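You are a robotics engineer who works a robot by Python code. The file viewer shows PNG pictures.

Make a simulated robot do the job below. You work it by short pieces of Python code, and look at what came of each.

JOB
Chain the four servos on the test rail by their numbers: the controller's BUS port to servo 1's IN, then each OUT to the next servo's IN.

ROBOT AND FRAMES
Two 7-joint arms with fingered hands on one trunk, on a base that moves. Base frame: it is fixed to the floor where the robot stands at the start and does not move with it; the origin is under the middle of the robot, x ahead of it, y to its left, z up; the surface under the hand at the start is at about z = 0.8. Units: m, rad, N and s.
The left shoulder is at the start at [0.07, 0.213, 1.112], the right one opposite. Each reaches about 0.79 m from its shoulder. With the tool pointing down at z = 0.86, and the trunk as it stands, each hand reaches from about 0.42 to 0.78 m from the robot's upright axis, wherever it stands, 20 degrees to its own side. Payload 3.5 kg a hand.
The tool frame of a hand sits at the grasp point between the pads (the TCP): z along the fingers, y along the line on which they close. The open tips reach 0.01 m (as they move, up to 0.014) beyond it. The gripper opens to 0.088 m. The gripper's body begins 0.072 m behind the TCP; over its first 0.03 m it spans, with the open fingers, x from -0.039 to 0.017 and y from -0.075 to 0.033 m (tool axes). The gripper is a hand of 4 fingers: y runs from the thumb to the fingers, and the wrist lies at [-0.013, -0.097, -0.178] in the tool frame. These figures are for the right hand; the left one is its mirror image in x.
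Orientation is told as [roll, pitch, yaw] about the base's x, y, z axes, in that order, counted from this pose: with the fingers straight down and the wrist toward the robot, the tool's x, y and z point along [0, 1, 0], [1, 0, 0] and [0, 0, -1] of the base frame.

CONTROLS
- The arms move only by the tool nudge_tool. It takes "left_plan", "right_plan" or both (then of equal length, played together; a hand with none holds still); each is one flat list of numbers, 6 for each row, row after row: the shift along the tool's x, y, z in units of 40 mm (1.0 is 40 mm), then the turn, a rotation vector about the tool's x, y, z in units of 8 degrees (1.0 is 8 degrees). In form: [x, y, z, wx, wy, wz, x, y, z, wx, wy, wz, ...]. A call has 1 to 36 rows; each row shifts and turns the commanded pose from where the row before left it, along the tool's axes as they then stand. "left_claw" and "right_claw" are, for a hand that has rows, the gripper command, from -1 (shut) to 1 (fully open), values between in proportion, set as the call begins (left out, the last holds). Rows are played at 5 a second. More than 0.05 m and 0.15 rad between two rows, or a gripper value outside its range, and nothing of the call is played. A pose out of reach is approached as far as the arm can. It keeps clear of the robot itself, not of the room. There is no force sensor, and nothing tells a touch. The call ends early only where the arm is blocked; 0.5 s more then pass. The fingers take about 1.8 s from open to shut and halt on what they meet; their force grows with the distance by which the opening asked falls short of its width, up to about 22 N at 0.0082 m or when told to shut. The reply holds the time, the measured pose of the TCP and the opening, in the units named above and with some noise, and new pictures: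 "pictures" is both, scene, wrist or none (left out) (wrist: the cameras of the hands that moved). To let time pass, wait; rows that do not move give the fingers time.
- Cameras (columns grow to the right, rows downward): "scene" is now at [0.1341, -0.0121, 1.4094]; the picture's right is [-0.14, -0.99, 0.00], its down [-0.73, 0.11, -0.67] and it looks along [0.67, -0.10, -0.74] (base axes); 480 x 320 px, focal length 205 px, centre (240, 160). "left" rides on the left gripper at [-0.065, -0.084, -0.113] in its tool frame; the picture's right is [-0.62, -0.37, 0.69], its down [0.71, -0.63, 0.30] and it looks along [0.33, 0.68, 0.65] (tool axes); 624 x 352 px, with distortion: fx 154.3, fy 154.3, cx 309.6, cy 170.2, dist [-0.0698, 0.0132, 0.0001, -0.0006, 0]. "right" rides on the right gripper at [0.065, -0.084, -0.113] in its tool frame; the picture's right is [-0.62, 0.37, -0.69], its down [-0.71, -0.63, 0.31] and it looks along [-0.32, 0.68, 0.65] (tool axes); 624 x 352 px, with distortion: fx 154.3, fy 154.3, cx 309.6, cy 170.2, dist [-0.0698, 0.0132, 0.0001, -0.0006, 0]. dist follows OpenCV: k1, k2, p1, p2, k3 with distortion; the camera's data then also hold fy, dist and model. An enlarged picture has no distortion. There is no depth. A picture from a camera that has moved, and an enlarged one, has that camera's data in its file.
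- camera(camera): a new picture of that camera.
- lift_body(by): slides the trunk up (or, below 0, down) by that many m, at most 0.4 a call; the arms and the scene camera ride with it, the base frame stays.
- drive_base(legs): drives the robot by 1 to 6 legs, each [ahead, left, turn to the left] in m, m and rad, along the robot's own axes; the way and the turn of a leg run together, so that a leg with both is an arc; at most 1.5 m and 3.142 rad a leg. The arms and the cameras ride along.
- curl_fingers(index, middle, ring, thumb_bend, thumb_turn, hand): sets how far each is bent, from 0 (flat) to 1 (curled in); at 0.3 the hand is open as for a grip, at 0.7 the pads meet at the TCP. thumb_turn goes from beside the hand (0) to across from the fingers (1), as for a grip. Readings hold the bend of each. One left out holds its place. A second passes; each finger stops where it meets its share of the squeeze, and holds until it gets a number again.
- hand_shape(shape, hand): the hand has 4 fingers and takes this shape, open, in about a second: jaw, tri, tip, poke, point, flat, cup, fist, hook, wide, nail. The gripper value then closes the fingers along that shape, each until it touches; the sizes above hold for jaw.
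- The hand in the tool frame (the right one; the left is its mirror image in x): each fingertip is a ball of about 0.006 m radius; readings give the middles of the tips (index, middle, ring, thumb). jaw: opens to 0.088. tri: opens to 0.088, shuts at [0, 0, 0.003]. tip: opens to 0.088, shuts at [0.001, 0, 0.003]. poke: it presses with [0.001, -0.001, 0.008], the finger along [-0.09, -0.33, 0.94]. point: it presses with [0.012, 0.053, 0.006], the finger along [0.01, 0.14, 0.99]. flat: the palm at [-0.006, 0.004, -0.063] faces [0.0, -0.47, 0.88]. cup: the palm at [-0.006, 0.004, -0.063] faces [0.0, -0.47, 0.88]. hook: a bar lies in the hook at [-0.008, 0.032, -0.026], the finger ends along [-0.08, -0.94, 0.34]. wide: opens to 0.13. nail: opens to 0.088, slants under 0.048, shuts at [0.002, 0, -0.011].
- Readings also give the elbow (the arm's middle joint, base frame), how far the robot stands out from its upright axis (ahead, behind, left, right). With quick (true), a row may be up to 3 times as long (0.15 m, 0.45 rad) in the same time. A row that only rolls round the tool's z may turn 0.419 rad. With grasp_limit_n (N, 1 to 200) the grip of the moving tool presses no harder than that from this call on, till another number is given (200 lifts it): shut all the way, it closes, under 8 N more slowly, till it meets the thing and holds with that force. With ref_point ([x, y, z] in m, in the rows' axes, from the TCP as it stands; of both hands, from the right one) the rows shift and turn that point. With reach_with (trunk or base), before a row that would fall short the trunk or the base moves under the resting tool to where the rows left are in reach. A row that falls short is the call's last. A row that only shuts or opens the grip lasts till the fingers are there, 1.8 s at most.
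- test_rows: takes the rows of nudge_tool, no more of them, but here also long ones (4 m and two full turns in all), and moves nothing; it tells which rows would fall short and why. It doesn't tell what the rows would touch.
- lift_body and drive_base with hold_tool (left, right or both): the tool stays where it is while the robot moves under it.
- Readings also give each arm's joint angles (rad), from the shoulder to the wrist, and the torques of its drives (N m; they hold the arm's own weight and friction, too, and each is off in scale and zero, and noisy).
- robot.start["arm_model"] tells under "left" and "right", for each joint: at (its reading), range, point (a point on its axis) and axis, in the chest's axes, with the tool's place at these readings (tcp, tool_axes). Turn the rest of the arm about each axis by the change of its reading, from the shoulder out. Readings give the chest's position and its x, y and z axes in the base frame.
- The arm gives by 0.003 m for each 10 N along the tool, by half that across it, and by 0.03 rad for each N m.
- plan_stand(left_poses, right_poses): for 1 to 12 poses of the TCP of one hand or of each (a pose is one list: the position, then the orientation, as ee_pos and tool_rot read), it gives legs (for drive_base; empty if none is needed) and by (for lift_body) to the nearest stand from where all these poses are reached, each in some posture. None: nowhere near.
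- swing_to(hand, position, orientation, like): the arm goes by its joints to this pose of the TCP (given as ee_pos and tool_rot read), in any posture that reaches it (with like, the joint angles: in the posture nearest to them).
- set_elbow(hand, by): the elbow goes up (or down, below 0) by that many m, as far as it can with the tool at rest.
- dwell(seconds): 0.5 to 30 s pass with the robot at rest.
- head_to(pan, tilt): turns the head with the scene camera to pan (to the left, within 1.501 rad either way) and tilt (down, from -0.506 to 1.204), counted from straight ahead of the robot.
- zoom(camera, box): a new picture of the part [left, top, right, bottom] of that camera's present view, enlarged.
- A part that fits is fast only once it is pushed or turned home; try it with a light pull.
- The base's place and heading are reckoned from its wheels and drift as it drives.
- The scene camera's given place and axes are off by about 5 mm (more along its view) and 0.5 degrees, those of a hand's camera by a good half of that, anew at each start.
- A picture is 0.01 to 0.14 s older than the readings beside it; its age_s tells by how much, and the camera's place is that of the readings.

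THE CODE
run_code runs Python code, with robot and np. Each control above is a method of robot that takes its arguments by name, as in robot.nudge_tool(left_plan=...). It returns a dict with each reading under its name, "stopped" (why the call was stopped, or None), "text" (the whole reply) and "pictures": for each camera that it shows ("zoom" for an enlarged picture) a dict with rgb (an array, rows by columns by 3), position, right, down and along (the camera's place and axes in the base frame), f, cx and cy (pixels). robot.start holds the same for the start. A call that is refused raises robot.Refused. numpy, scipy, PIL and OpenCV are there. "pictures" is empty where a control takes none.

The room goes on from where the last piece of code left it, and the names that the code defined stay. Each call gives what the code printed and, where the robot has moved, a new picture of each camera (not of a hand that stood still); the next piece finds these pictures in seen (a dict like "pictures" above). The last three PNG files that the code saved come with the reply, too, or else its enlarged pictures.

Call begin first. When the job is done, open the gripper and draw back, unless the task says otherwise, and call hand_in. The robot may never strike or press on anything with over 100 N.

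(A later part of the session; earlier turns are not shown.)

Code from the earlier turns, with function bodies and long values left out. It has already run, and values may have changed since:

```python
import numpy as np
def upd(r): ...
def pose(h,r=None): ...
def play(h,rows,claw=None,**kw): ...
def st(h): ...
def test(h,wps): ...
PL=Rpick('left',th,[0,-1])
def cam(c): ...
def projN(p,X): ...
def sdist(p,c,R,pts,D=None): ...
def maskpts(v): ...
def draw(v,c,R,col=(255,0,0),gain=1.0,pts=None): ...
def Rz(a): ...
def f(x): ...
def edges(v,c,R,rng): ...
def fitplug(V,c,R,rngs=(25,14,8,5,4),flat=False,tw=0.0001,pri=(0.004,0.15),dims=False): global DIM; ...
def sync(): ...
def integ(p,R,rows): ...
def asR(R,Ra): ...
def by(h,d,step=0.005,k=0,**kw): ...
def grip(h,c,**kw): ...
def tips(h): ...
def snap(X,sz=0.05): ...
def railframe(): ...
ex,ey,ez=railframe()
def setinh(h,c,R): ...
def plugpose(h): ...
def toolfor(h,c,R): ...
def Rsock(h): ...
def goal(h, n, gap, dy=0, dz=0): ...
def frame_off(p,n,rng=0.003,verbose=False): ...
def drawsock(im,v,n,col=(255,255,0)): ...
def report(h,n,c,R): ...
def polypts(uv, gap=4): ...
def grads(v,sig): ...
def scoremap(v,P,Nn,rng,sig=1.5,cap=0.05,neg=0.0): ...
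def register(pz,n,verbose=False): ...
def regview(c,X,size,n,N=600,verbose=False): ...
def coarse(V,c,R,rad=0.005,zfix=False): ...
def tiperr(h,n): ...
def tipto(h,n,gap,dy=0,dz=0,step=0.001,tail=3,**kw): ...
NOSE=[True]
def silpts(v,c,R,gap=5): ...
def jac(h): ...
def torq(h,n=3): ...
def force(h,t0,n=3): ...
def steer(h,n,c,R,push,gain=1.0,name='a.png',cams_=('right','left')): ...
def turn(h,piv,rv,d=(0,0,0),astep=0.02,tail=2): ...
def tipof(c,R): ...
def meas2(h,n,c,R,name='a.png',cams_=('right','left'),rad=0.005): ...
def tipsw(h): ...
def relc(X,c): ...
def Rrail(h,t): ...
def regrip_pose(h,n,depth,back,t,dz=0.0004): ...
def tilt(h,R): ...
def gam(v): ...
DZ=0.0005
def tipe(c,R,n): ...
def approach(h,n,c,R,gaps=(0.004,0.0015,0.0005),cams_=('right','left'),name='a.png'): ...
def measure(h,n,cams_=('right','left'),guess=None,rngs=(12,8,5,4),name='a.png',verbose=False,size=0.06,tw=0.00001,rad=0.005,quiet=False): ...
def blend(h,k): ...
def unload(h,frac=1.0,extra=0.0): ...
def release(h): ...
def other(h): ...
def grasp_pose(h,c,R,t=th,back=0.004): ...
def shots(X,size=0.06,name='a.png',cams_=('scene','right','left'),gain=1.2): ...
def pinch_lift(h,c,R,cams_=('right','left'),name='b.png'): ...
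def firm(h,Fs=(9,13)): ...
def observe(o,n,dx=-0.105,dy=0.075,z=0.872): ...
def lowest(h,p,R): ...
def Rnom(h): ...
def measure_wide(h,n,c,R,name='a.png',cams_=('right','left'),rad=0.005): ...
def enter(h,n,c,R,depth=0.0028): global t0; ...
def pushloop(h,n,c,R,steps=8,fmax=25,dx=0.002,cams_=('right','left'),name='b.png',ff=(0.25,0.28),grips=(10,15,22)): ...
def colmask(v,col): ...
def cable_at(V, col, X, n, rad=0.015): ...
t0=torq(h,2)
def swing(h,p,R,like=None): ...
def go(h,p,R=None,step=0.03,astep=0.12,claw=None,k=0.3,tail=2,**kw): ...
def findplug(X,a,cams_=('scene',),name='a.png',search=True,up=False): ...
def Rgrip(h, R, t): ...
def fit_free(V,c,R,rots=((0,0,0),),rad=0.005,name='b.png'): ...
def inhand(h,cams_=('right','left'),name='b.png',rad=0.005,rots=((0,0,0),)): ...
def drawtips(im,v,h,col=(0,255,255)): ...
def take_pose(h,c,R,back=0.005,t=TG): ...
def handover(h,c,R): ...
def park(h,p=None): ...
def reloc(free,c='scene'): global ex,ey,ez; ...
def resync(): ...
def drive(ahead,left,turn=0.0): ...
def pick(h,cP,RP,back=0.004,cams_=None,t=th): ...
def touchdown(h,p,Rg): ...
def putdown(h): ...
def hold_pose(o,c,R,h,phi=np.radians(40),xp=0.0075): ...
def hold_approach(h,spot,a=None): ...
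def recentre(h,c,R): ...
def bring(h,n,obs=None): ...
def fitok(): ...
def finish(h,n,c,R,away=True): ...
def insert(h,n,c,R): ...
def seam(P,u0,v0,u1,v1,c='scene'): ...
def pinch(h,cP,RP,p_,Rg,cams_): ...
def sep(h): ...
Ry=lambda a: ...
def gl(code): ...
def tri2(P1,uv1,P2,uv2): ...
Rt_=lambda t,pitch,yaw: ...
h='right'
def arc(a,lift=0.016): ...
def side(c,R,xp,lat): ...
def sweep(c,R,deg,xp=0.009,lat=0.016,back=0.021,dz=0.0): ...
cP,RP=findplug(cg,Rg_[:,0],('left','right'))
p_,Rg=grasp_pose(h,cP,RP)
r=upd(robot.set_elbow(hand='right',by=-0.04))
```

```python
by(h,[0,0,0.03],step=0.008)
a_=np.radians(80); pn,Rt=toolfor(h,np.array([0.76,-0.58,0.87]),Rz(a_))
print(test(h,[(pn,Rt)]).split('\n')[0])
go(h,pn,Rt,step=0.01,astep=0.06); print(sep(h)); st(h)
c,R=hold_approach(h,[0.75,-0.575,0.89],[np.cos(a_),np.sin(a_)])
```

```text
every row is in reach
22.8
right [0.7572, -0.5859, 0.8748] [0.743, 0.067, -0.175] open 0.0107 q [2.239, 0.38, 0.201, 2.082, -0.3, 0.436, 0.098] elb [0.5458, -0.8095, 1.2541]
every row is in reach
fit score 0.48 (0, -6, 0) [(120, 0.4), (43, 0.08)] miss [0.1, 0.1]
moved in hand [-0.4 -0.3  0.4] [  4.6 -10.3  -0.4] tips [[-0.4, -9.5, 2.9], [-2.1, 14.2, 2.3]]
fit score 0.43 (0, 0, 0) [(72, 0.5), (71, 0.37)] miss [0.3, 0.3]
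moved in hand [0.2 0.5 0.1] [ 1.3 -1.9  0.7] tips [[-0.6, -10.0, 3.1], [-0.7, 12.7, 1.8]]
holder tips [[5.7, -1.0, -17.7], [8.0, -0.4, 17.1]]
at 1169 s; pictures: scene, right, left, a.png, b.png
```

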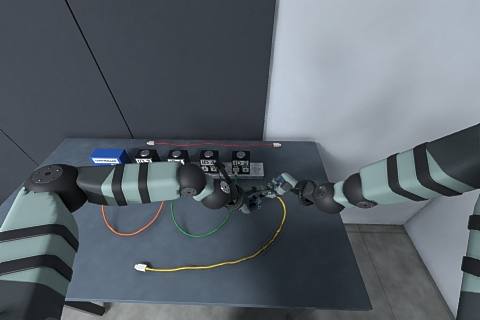

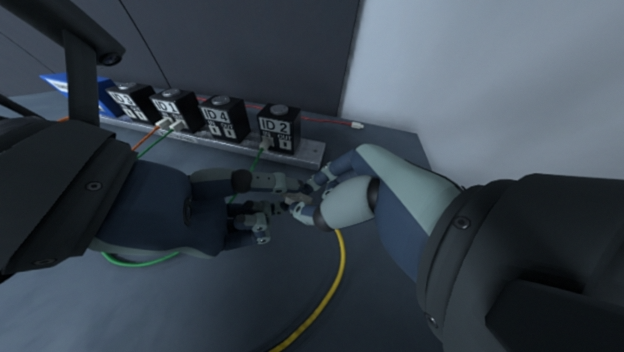

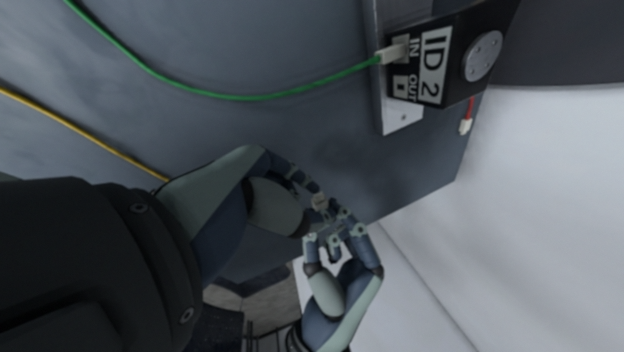

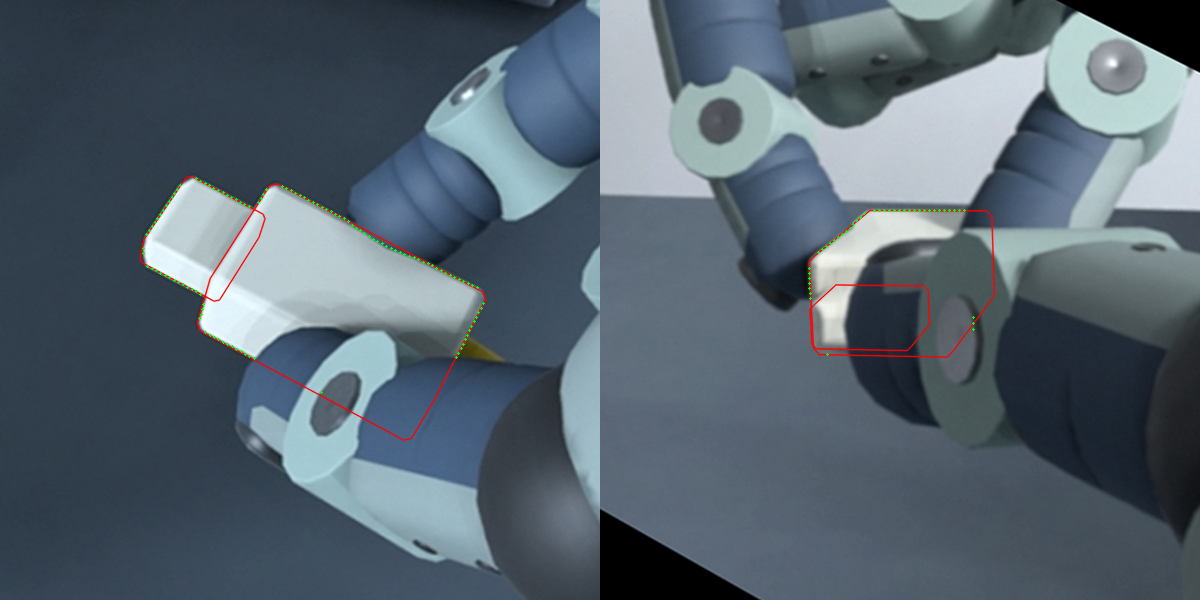

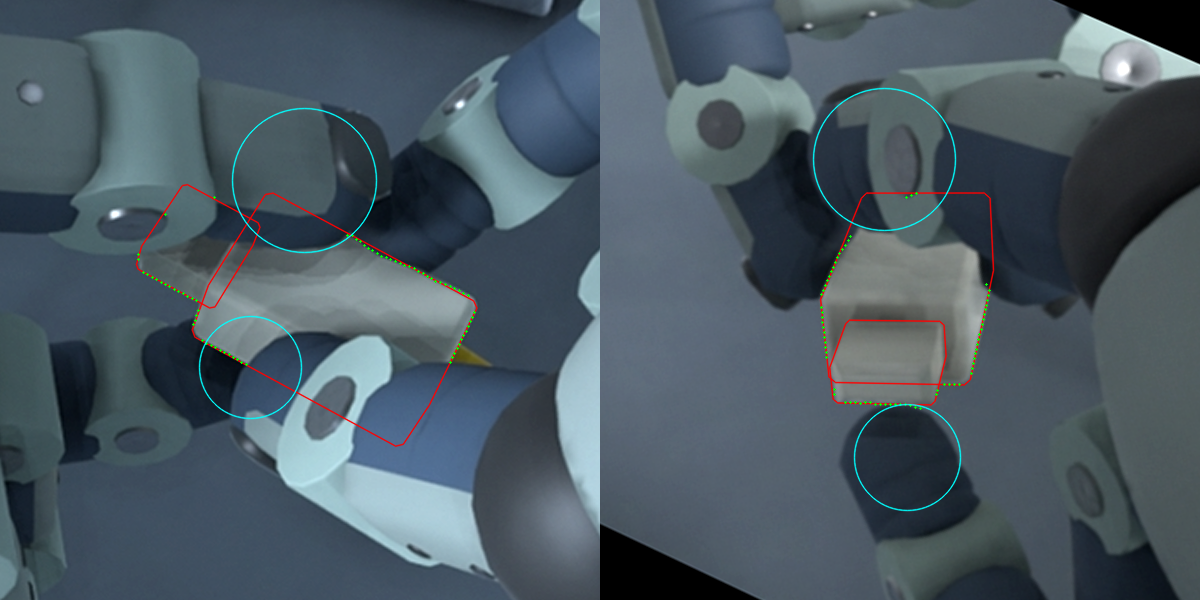

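```python
c,R=recentre(h,c,R)
```

```text
holder (array([-0.0012,  0.007 ,  0.0028]), array([-0.0011, -0.0097,  0.0023]))
fit score 0.43 (0, 0, 0) [(81, 0.25), (60, 0.03)] miss [0.4, 0.4]
moved in hand [ 0.1 -0.1  0.2] [-3.9  0.6 -1.6] tips [[7.8, 0.2, -7.5], [8.4, -0.2, 9.2]]
fit score 0.45 (0, 0, 0) [(84, 0.09), (60, 0.15)] miss [0.4, 0.4]
moved in hand [ 0.3  0.1 -0.2] [2.4 1.7 0.1] tips [[7.7, -0.3, -7.1], [7.8, 0.1, 9.6]]
taker tips [[-4.9, -19.4, -0.3], [-6.1, 19.0, -0.5]]
at 1178 s; pictures: scene, right, left, a.png, b.png
```

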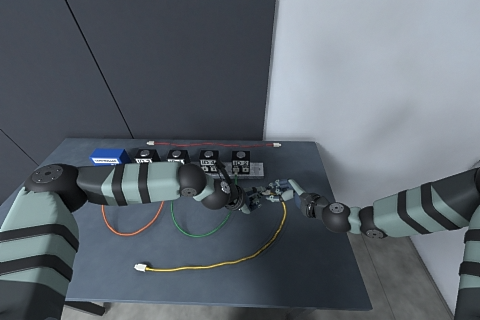

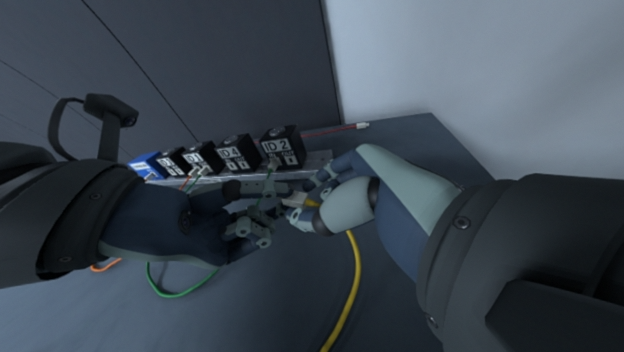

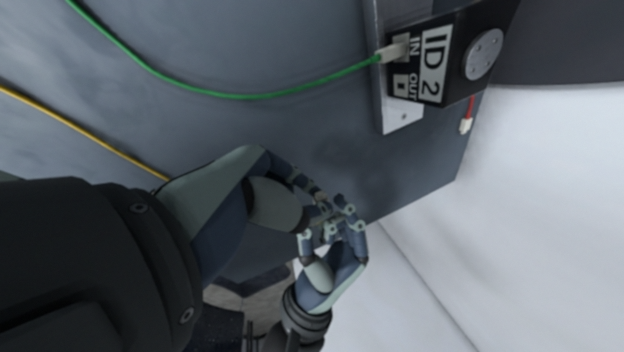

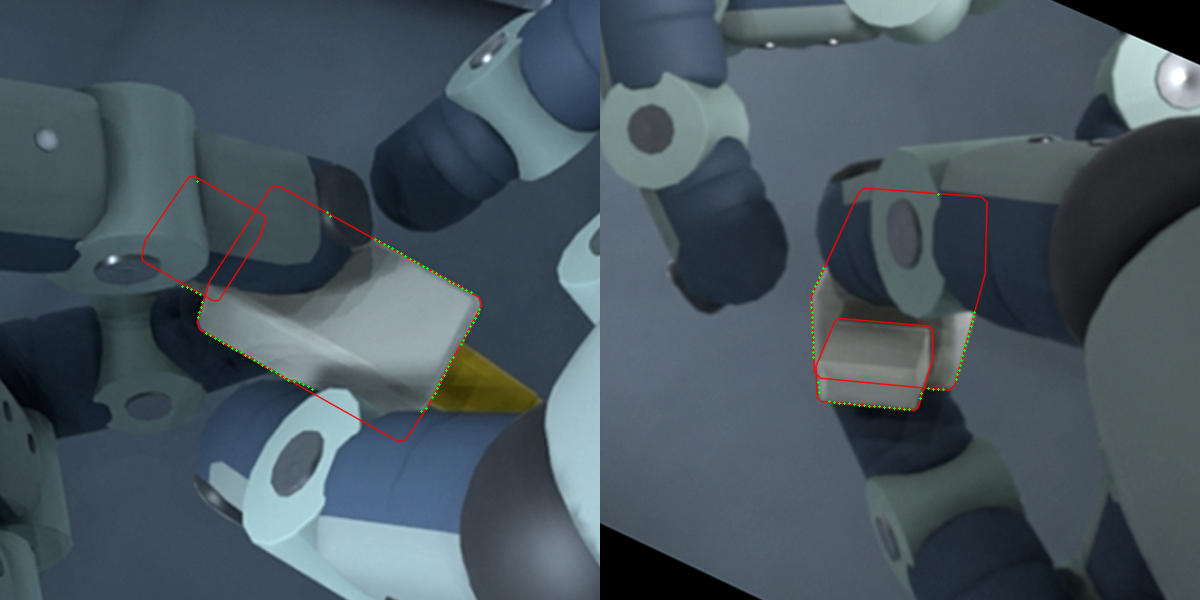

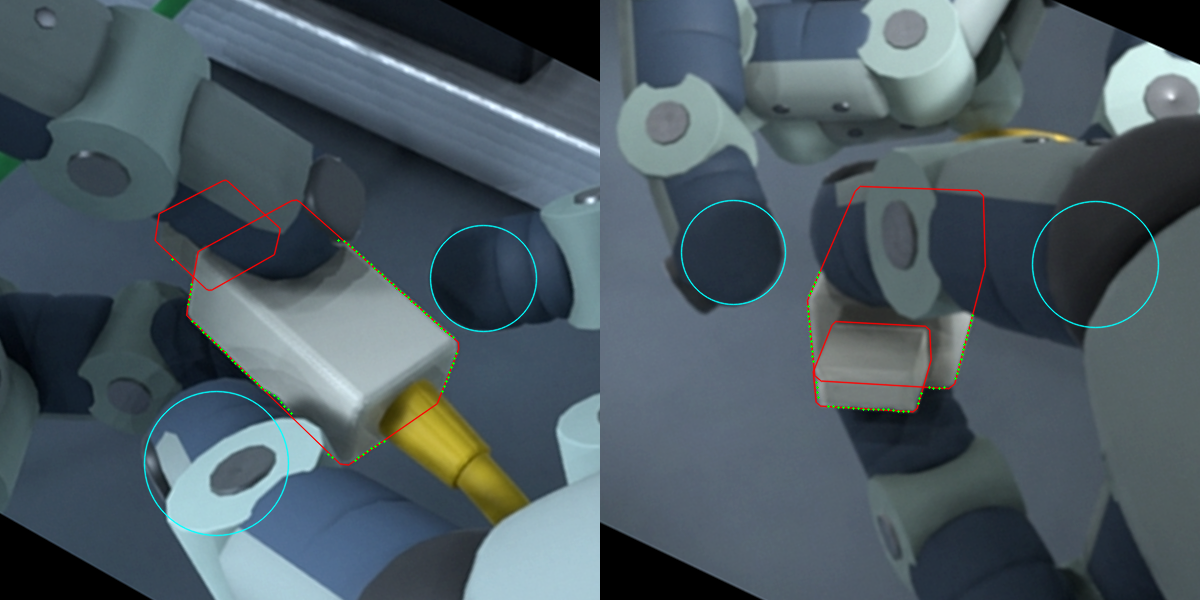

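```python
c,R=handover(h,c,R)
n='2O'
if sep(h)>21: c,R=bring(h,n)
```

```text
taken (array([0.0017, 0.0095, 0.003 ]), array([-0.0006, -0.012 ,  0.0032]))
fit score 0.62 (0, 0, 0) [(113, 0.08), (66, 0.19)] miss [1.2, 1.2]
moved in hand [-0.9 -1.4  1.1] [-2.5 -3.3  3.1] tips [[-4.3, -8.7, 0.2], [-4.4, 12.8, -1.7]]
(np.float64(0.8117), array([ 0.79 , -0.638,  0.933])) every row is in reach
right [0.8359, -0.5178, 0.8462] [-0.704, 1.518, 3.094] open 0.0076 q [1.817, 0.4, 0.709, 1.775, 0.021, 0.403, 2.093] elb [0.5884, -0.8, 1.1588]
left [0.7809, -0.4398, 0.8744] [-1.29, 1.565, 1.03] open 0.0057 q [1.445, 0.869, 1.325, 2.028, 0.337, 0.398, 1.576] elb [0.5283, -0.0763, 1.0766]
tip gap 18.91 dy -0.89 dz 0.96 mm | roll -3.7 pitch 1.0 yaw 0.2 deg
tip gap 7.62 dy 0.97 dz 0.36 mm | roll 2.2 pitch 0.5 yaw 0.5 deg
at 1202 s; pictures: scene, right, left, b.png, a.png, c.png
```

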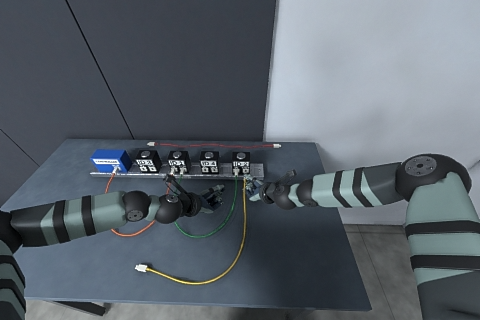

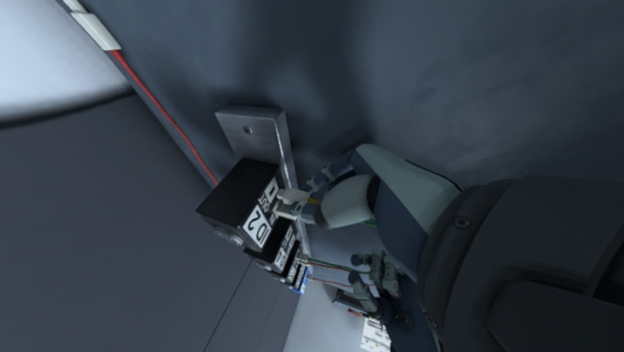

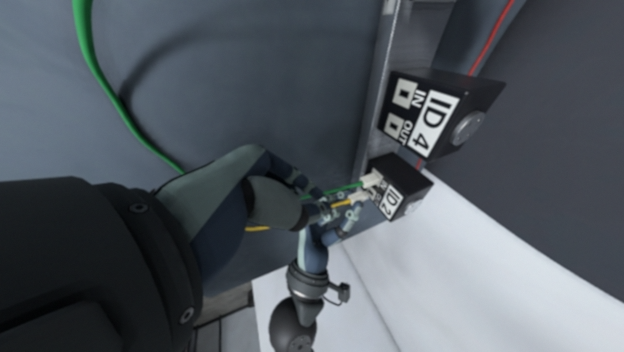

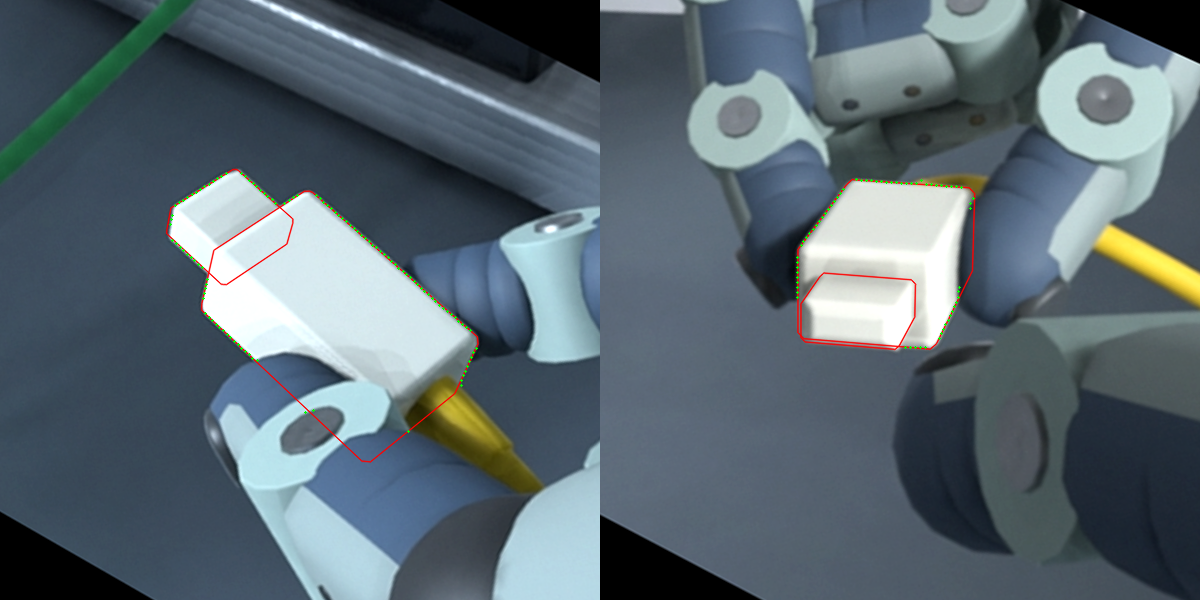

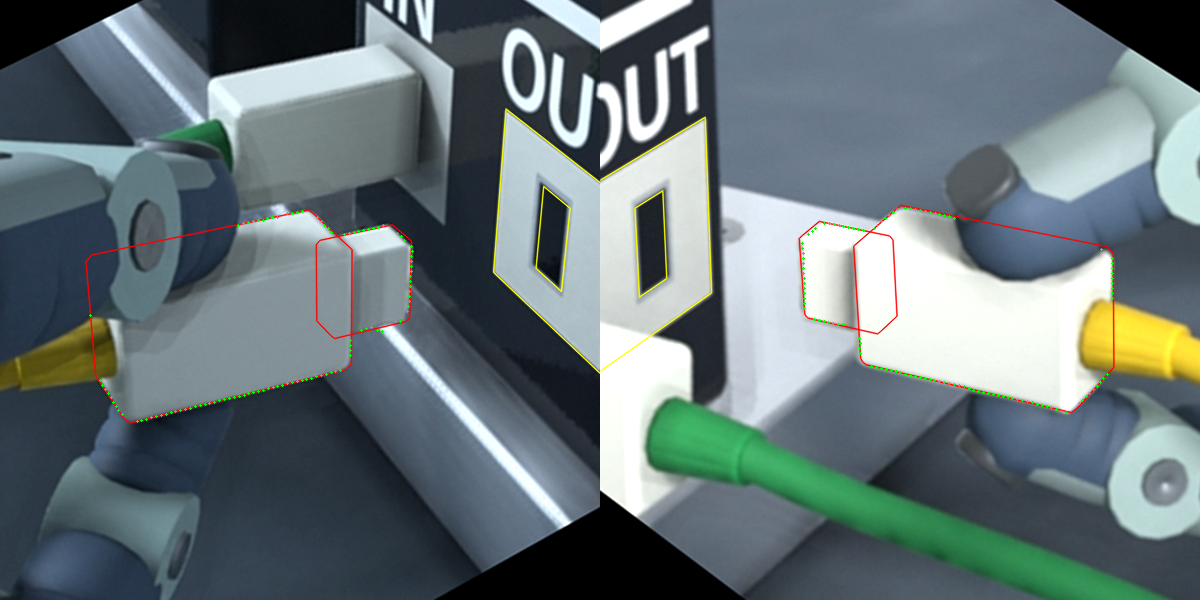

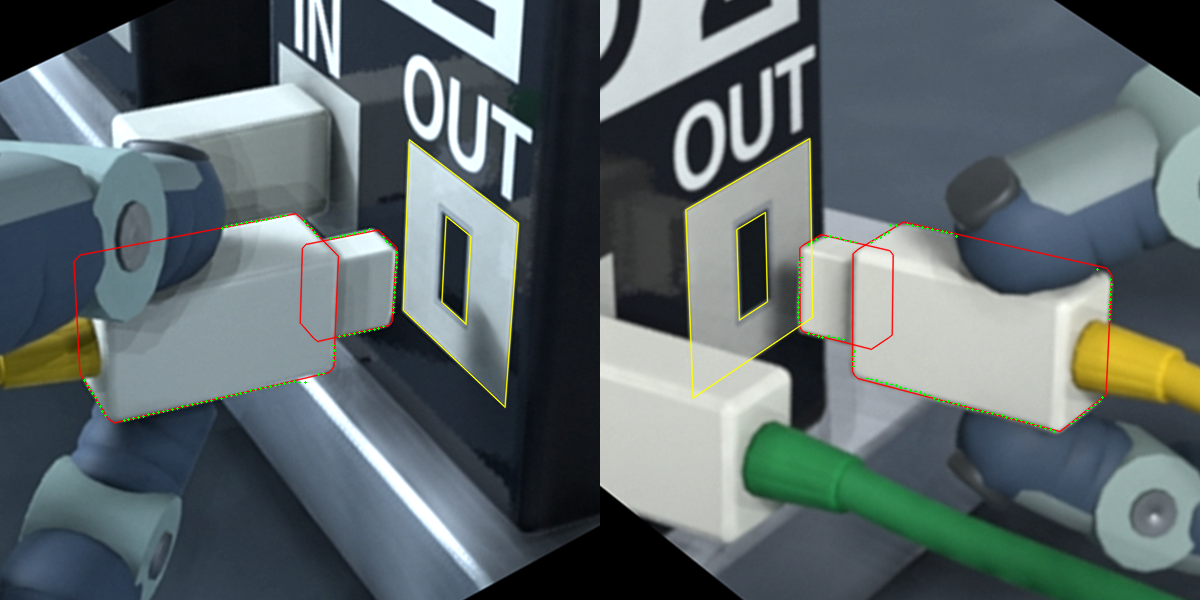

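```python
c,R,ok=insert(h,n,c,R); print(ok)
```

```text
tip gap 2.27 dy -0.39 dz 0.72 mm | roll 2.2 pitch -0.0 yaw -0.5 deg
  q [(107, 0.5), (109, 0.52)] coarse 0.55 reg [0.86, 0.66] off 0.01
tip gap 4.44 dy 0.89 dz -0.02 mm | roll -2.2 pitch -0.2 yaw 0.3 deg
  q [(96, 0.49), (111, 0.52)] coarse 0.56 reg [0.86, 0.67] off 0.0
tip gap 2.03 dy -0.55 dz 0.68 mm | roll 1.1 pitch 0.1 yaw -0.1 deg
  q [(107, 0.08), (109, 0.53)] coarse 0.56 reg [0.85, 0.66] off 0.0
tip gap 0.90 dy -0.08 dz 0.97 mm | roll 1.8 pitch 0.2 yaw -0.5 deg
  q [(105, 0.51), (109, 0.51)] coarse 0.56 reg [0.89, 0.65] off 0.0
tip gap 0.87 dy -0.06 dz 1.09 mm | roll 1.5 pitch 0.2 yaw -0.6 deg
  q [(104, 0.51), (108, 0.52)] coarse 0.56 reg [0.89, 0.64] off 0.0
tip gap 0.89 dy -0.01 dz -0.37 mm | roll 1.3 pitch -0.1 yaw -0.3 deg
  q [(106, 0.48), (109, 0.5)] coarse 0.58 reg [0.87, 0.66] off 0.0
not lined up [-0.88964724 -0.01228547 -0.37295693]
False
at 1208 s; pictures: scene, right, b.png
```

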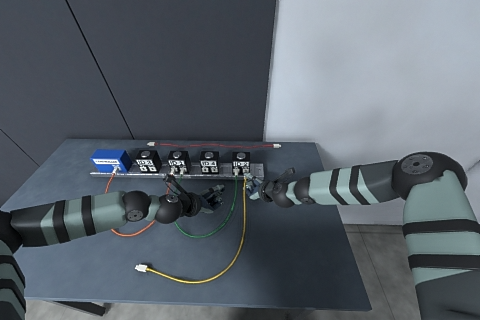

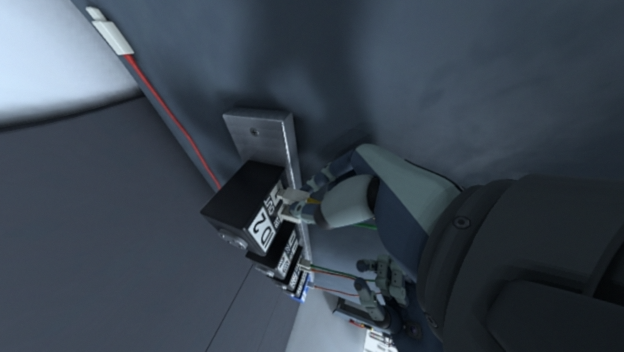

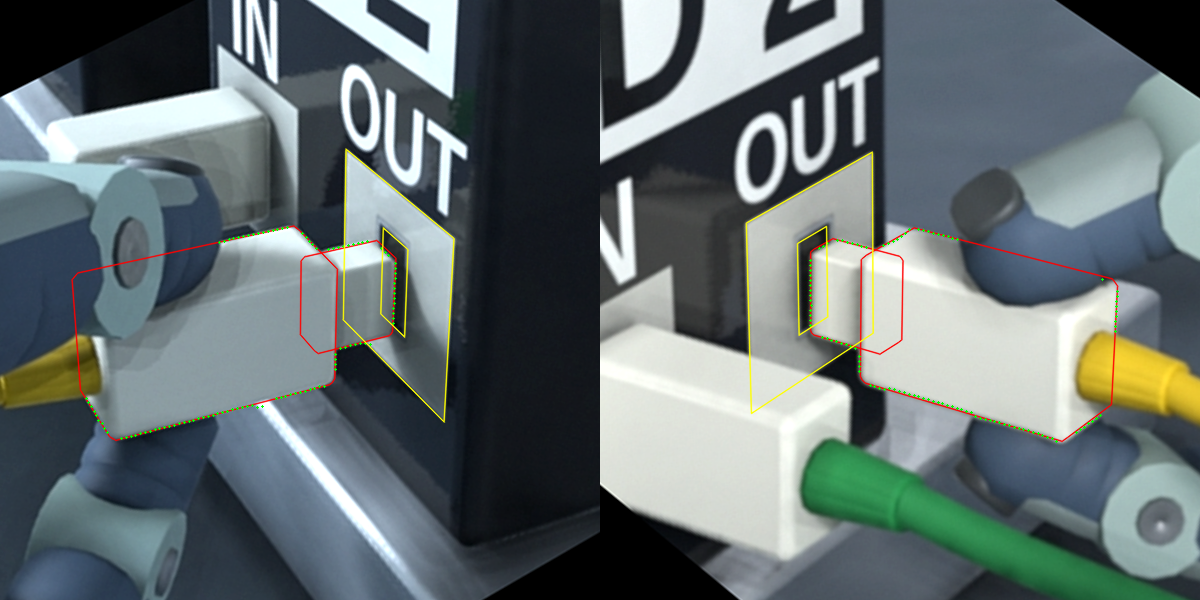

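```python
def trim(h,n,c,R,gap=0.0008,gain=0.55,its=6):
    NOSE[0]=True
    for i in range(its):
        e=np.array([-gap,0,DZ+0.0001])-tipe(c,R,n)
        if abs(e[1])<0.00035 and abs(e[2])<0.0004: return c,R,True
        d=gain*(ex*e[0]+ey*e[1]+ez*e[2]); by(h,d,step=0.002,tail=3)
        c,R=measure(h,n,guess=(c+d,R),rngs=(10,6,4,4),rad=0.002,name='b.png',quiet=True)
        if not fitok(): break
    return c,R,False
def push_in(h,n,c,R):
    c,R=enter(h,n,c,R); e=tipe(c,R,n)
    if not(fitok() and e[0]>0.0005 and abs(e[1])<0.0006 and abs(e[2]-DZ)<0.0006): print('not entered',e*1000); return c,R,False
    c,R=pushloop(h,n,c,R,steps=3,dx=0.0015,grips=(8,11,14),ff=(0.25,0.22))
    if not(fitok() and tilt(h,R)<7): return c,R,False
    c,R=pushloop(h,n,c,R,steps=10,dx=0.002,grips=(18,22),ff=(0.25,0.22))
    return c,R,tipe(c,R,n)[0]>0.0072
c,R,ok=trim(h,n,c,R)
if ok: c,R,ok=push_in(h,n,c,R)
print(ok)
```

```text
tip gap 0.93 dy -0.07 dz -0.42 mm | roll 0.8 pitch 0.0 yaw -0.5 deg
tip gap 0.93 dy -0.04 dz 0.83 mm | roll 1.5 pitch 0.0 yaw 0.6 deg
F [ 4.2  1.5 -1.6] tip gap -0.70 dy -0.02 dz 0.84 mm | roll 0.9 pitch -1.9 yaw 0.3 deg
F [ 4.5  0.9 -0.5] [-0.0007 -0.0112  0.0025] tip gap -1.26 dy 0.04 dz 0.88 mm | roll -0.0 pitch -0.8 yaw 1.5 deg
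F [ 8.8  2.7 -1.5] [-0.0018 -0.0103  0.0022] tip gap -1.39 dy -0.04 dz 0.92 mm | roll 1.4 pitch -2.1 yaw 0.1 deg
F [11.5  3.6 -1.8] [-0.0018 -0.0103  0.0022] tip gap -1.46 dy 0.02 dz 0.96 mm | roll -1.2 pitch -3.2 yaw -0.5 deg
F [13.2  3.1 -0. ] [-0.0026 -0.0094  0.0021] tip gap -1.65 dy -0.01 dz 0.90 mm | roll -1.2 pitch -3.7 yaw -0.3 deg
F [16.1  4.   0.5] [-0.0046 -0.0073  0.0009] tip gap -1.78 dy 0.12 dz 0.90 mm | roll -2.7 pitch -6.4 yaw 1.4 deg
F [18.7  5.6  0.5] [-0.0042 -0.0077  0.0013] tip gap -1.83 dy 0.10 dz 0.97 mm | roll -2.5 pitch -7.2 yaw 0.1 deg
F [19.8  5.6  0.4] [-0.0042 -0.0077  0.0013] tip gap -1.84 dy 0.00 dz 0.95 mm | roll -2.6 pitch -7.0 yaw 0.5 deg
F [19.   4.8  2.2] [-0.0052 -0.0058  0.0008] tip gap -1.84 dy -0.04 dz 0.89 mm | roll -2.5 pitch -6.3 yaw 0.8 deg
F [19.7  5.6  2.7] [-0.0027 -0.0059  0.0012] tip gap -1.76 dy -0.03 dz 0.88 mm | roll -1.6 pitch -4.6 yaw 0.0 deg
F [22.9  6.3  2.2] [-0.0056 -0.0054  0.0004] tip gap -1.79 dy 0.05 dz 0.81 mm | roll -1.4 pitch -3.8 yaw -0.0 deg
F [24.1  6.   2.9] [-0.0056 -0.0054  0.0004] tip gap -1.72 dy -0.01 dz 0.87 mm | roll -2.3 pitch -3.7 yaw 1.4 deg
F [29.1  8.1  1.7] [-0.0049 -0.0033 -0.0001] tip gap -1.67 dy -0.14 dz 0.86 mm | roll -0.9 pitch -3.0 yaw 1.0 deg
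False
at 1223 s; pictures: scene, right, left, a.png, b.png
```

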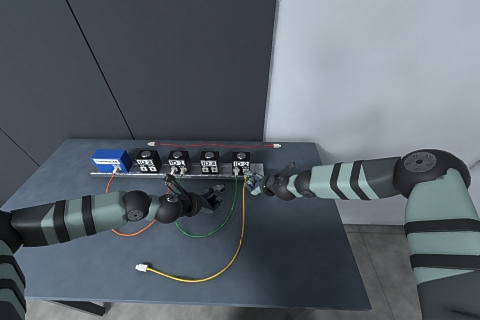

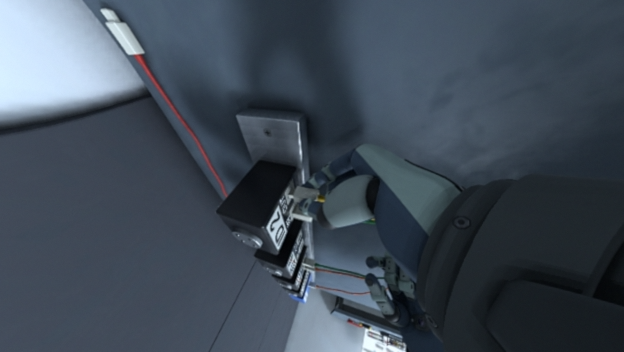

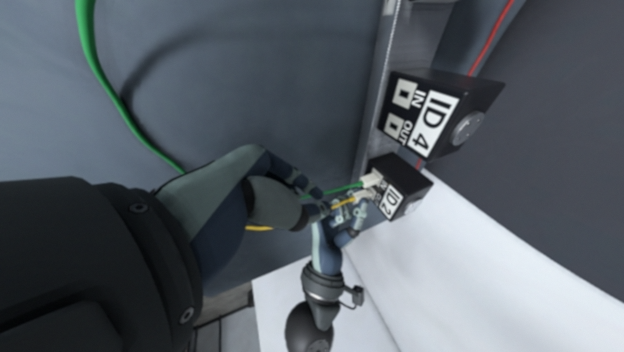

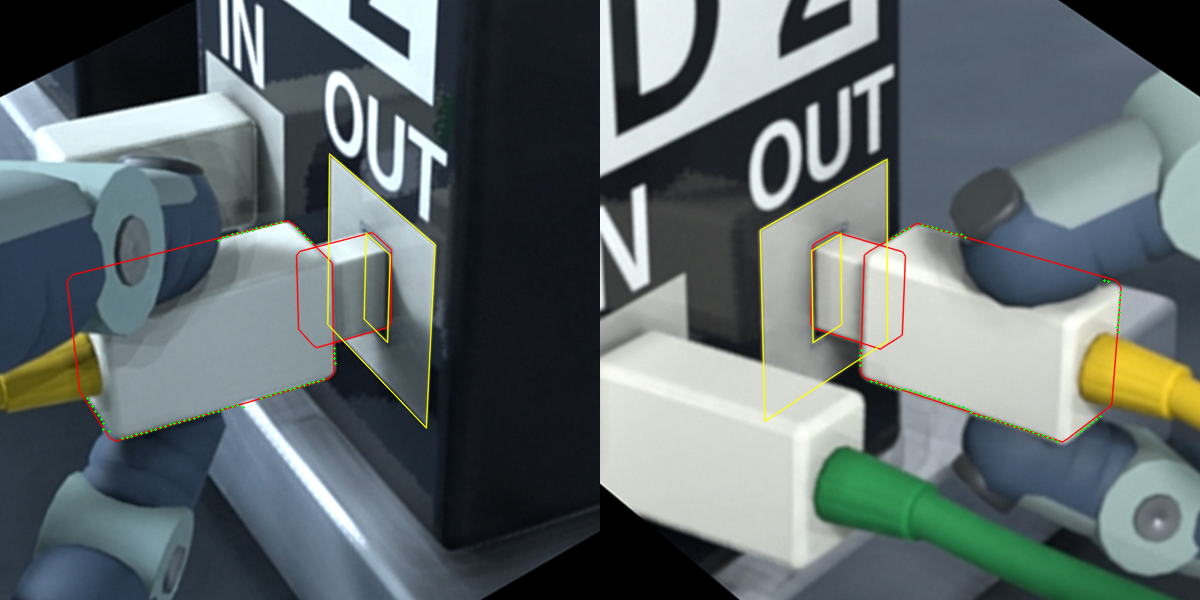

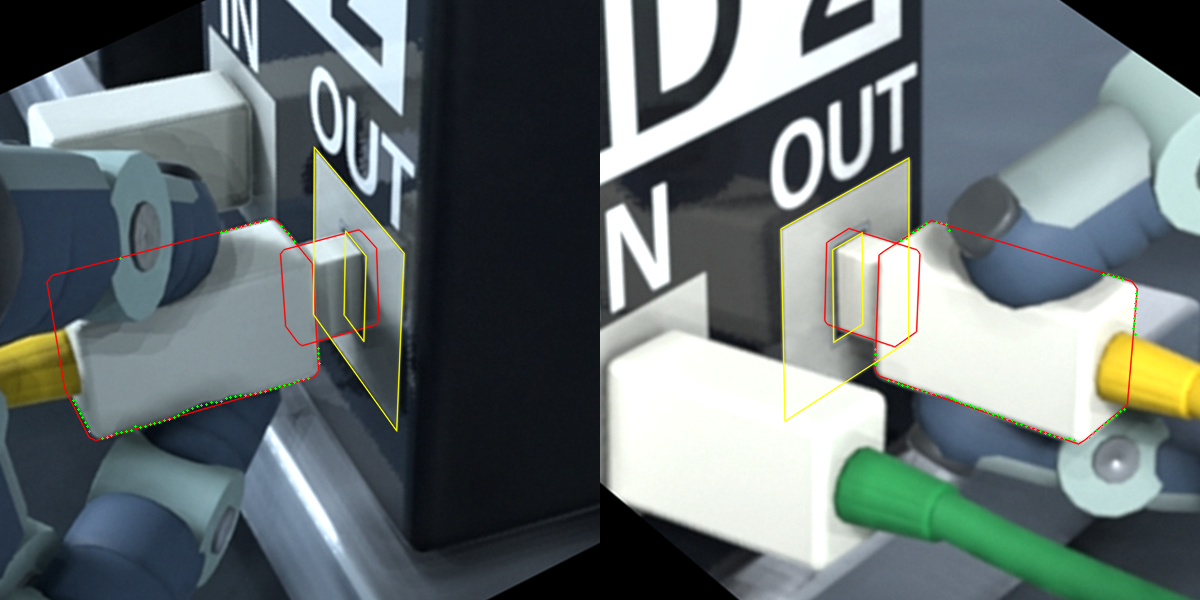

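```python
def level(h,n,c,R,dxs,gain=0.0005,name='b.png'):
    NOSE[0]=False
    for dx in dxs:
        d=tipof(c,R)-c; ang=np.degrees([d@ey,d@ez])/np.linalg.norm(d); lat=np.clip(ang*gain,-0.002,0.002)
        by(h,ex*dx+ey*lat[0]*0.7+ez*lat[1],step=0.003,tail=2); F=force(h,t0,2); print('F',F,sep(h),end=' ')
        c,R=measure(h,n,guess=(c+ex*0.002,R),rngs=(16,10,6,4),rad=0.0044,name=name,quiet=True)
        if not fitok() or tipe(c,R,n)[0]>0.003: break
    return c,R
c,R=level(h,n,c,R,[-0.002,-0.001,0,0])
```

```text
F [23.7  5.8  4.4] 19.4 tip gap -1.41 dy -0.00 dz 0.86 mm | roll -0.2 pitch 0.0 yaw 0.9 deg
F [22.6  6.4  3.6] 19.4 tip gap -1.52 dy -0.03 dz 0.84 mm | roll 0.7 pitch 0.3 yaw 0.3 deg
F [22.1  6.5  3.8] 19.4 tip gap -1.53 dy -0.13 dz 0.82 mm | roll 1.1 pitch 0.5 yaw 0.3 deg
F [23.2  7.4  2. ] 19.4 tip gap -1.52 dy -0.04 dz 0.91 mm | roll 0.8 pitch -0.0 yaw 0.2 deg
at 1227 s; pictures: scene, b.png
```

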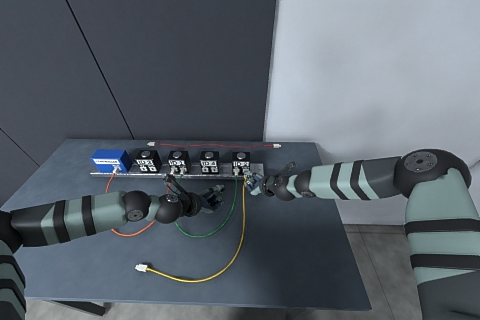

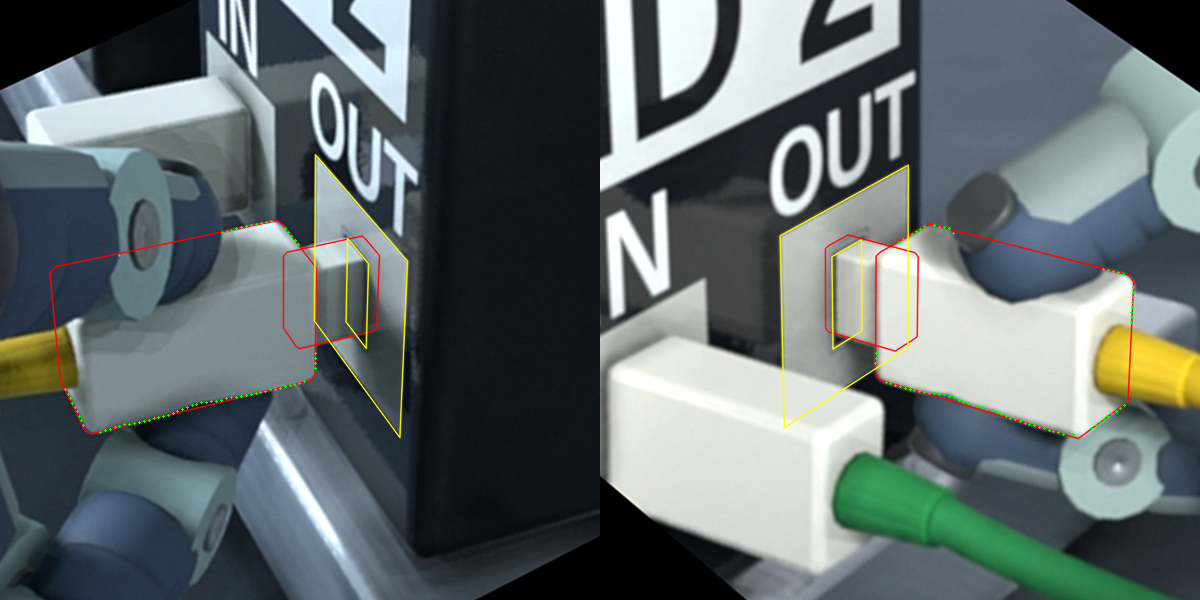

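```python
unload(h); unload(h); print('F',force(h,t0,2))
c,R=measure(h,n,guess=(c,R),rngs=(16,10,6,4),rad=0.003,name='b.png',quiet=True)
grip(h,-1,grasp_limit_n=8); play(h,[0.]*12)
by(h,-ex*0.007,step=0.002,tail=3); print('F',force(h,t0,2))
grip(h,-1,grasp_limit_n=5); play(h,[0.]*18)
NOSE[0]=True
c,R=measure_wide(h,n,c-ex*0.005,R,name='b.png')
pm,Rm=pose(h); print([((R.T@(pm+Rm@t-c))*1000).round(1) for t in tips(h)],sep(h))
```

```text
F [4.  1.6 0. ]
tip gap -1.80 dy -0.37 dz 1.12 mm | roll -0.6 pitch -10.4 yaw -4.2 deg
F [-0.3  0.   0. ]
tip gap 2.73 dy -0.34 dz 1.96 mm | roll -1.8 pitch 2.9 yaw -2.1 deg
[array([ -0.9, -12.5,  -1.1]), array([-3.2, 11.1, -1.4])] 23.6
at 1239 s; pictures: scene, right, left, b.png
```

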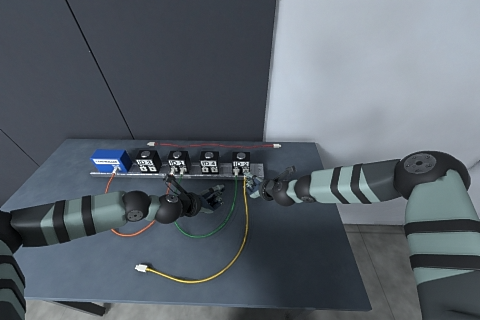

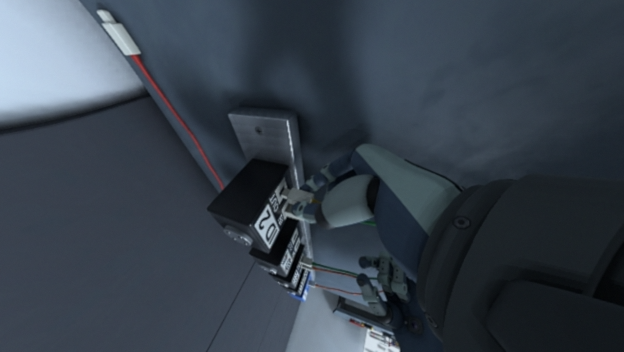

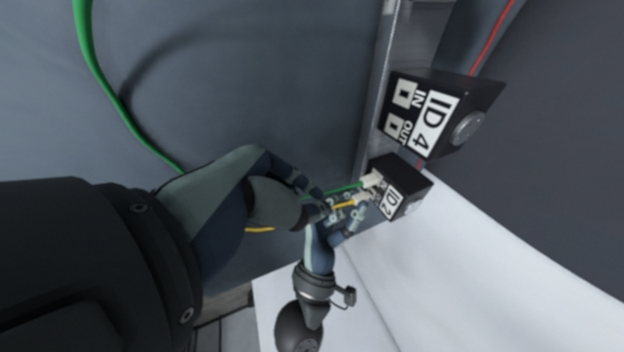

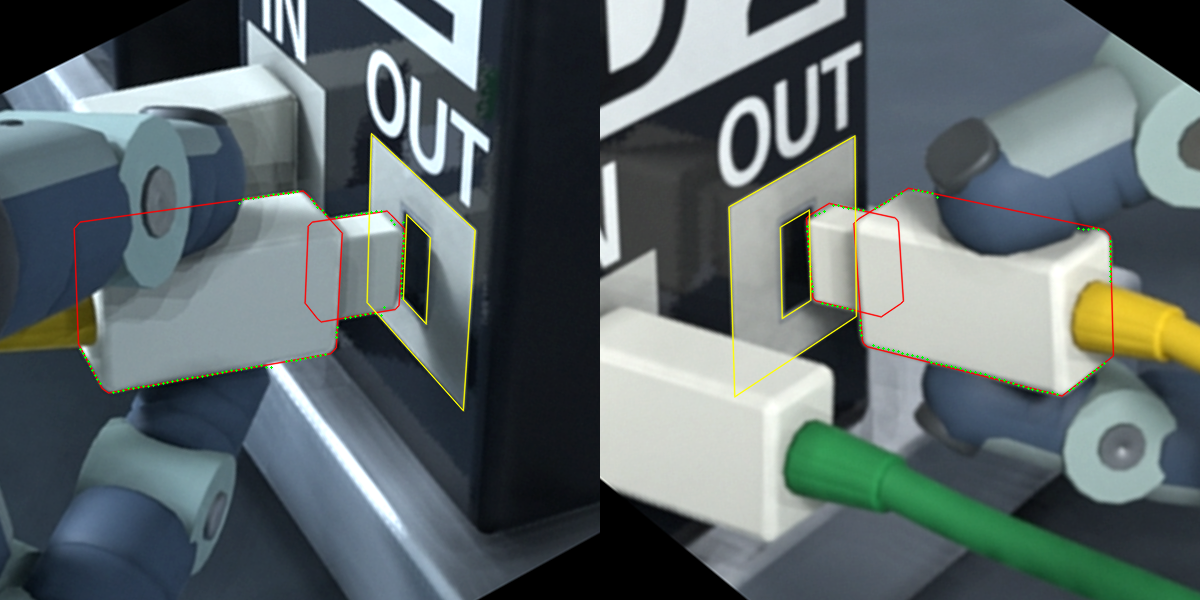

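```python
DZ=0.0001
setinh(h,c,R); go(h,*goal(h,n,0.004,dz=DZ),step=0.003,astep=0.03,k=0,tail=3)
c,R=measure(h,n,rngs=(10,6,4,4),rad=0.003,name='b.png',quiet=True)
c,R,ok=trim(h,n,c,R,gap=0.0008,gain=0.7); print(ok)
if ok:
    c,R=enter(h,n,c,R)
```

```text
tip gap 3.97 dy -0.65 dz -0.31 mm | roll -0.6 pitch -0.1 yaw -0.5 deg
tip gap 2.05 dy 0.11 dz 0.24 mm | roll -0.8 pitch 0.0 yaw -0.5 deg
True
F [ 3.3  0.6 -1.1] tip gap -0.69 dy -0.01 dz 0.19 mm | roll -1.8 pitch -2.2 yaw -3.2 deg
at 1243 s; pictures: scene, right, b.png, a.png
```

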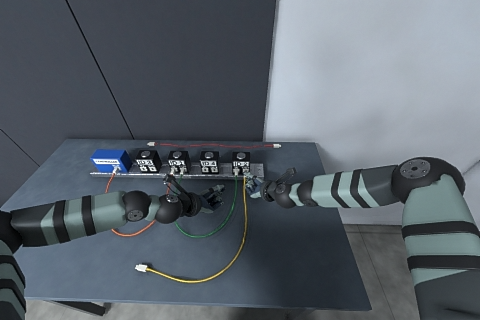

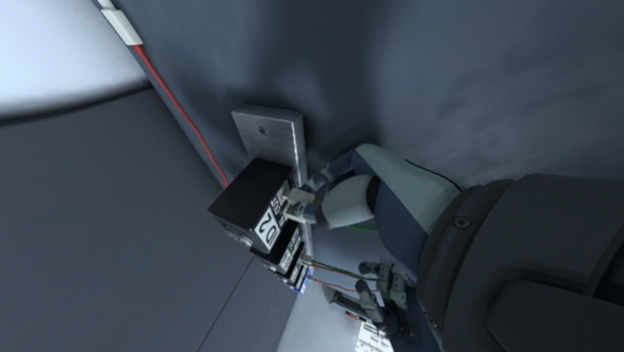

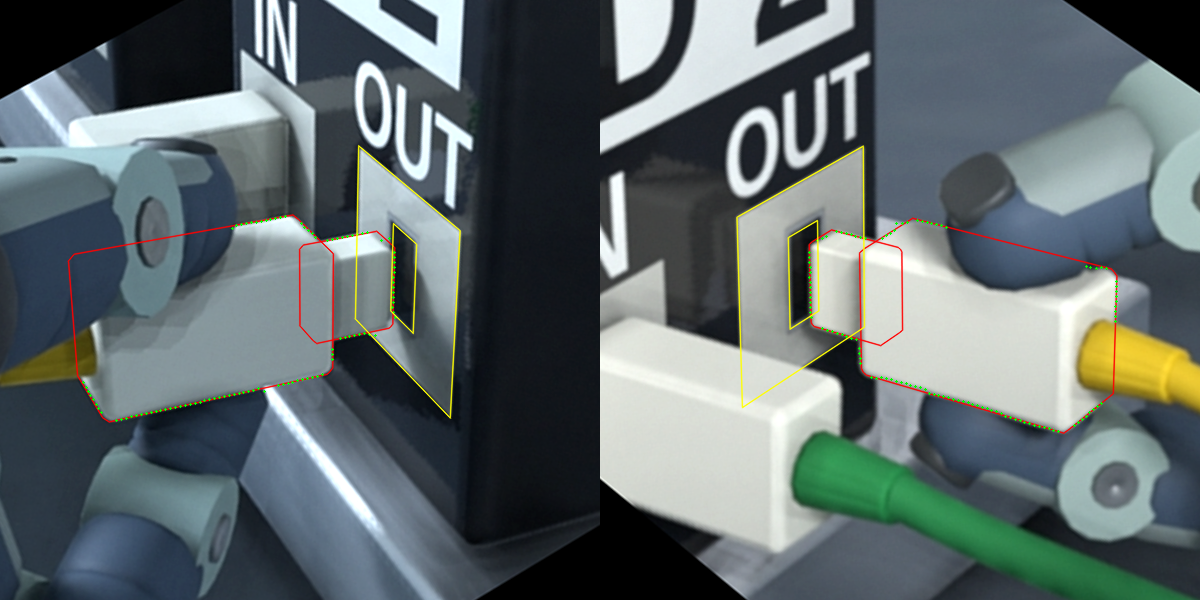

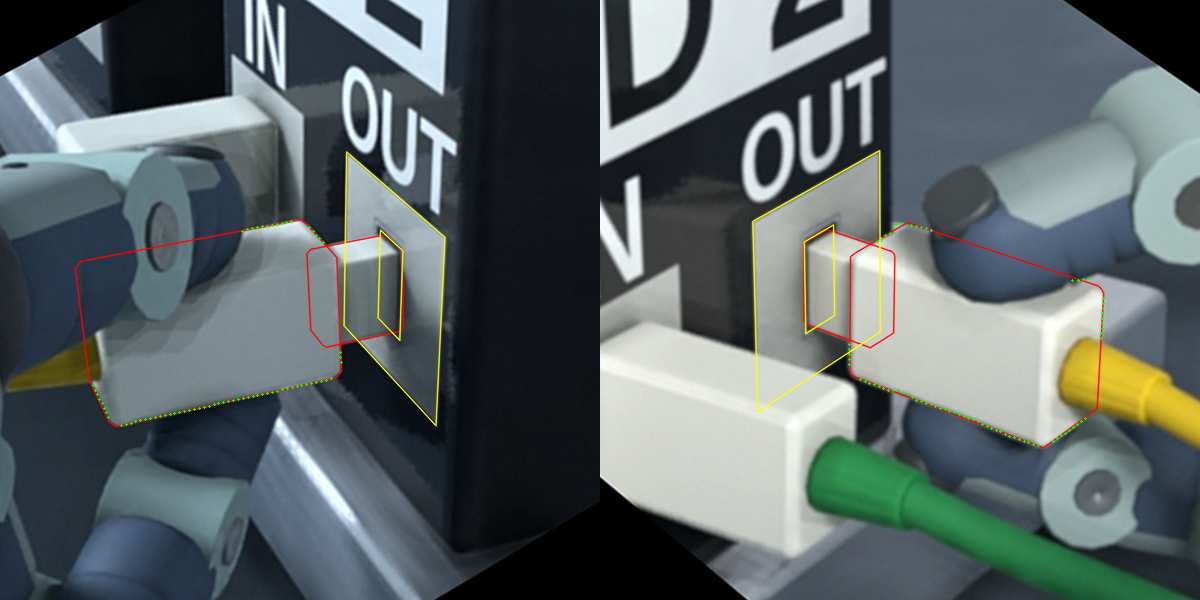

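```python
DZ=0.0005
c,R=pushloop(h,n,c,R,steps=3,dx=0.0015,grips=(8,11,14),ff=(0.25,0.35))
if fitok() and tilt(h,R)<7:
    c,R=pushloop(h,n,c,R,steps=4,dx=0.002,grips=(18,22),ff=(0.25,0.35))
```

```text
F [ 5.4  0.8 -0.7] [-0.0036 -0.0105  0.0035] tip gap -1.32 dy -0.02 dz 0.16 mm | roll -1.6 pitch -1.0 yaw -2.6 deg
F [ 6.9  1.1 -0.5] [-0.0037 -0.0101  0.0017] tip gap -1.65 dy -0.02 dz 0.33 mm | roll -2.8 pitch -2.3 yaw -1.5 deg
F [ 9.7  2.7 -1.1] [-0.0045 -0.009   0.0022] tip gap -2.06 dy -0.04 dz 0.47 mm | roll -3.5 pitch -2.8 yaw 1.3 deg
F [14.   3.8 -1.1] [-0.0048 -0.0081  0.002 ] tip gap -2.40 dy 0.20 dz 0.65 mm | roll -4.3 pitch -4.5 yaw 3.1 deg
F [13.7  3.6  0.4] [-0.0048 -0.0081  0.002 ] tip gap -2.54 dy 0.07 dz 0.67 mm | roll -4.3 pitch -4.6 yaw 2.1 deg
F [13.3  3.6  2.3] [-0.0048 -0.0081  0.002 ] tip gap -2.61 dy 0.06 dz 0.67 mm | roll -4.3 pitch -3.6 yaw 1.8 deg
F [15.9  5.5  2.2] [-0.0052 -0.0073  0.0021] tip gap -2.79 dy 0.01 dz 0.68 mm | roll -4.2 pitch -3.2 yaw 0.6 deg
at 1250 s; pictures: scene, right, b.png
```

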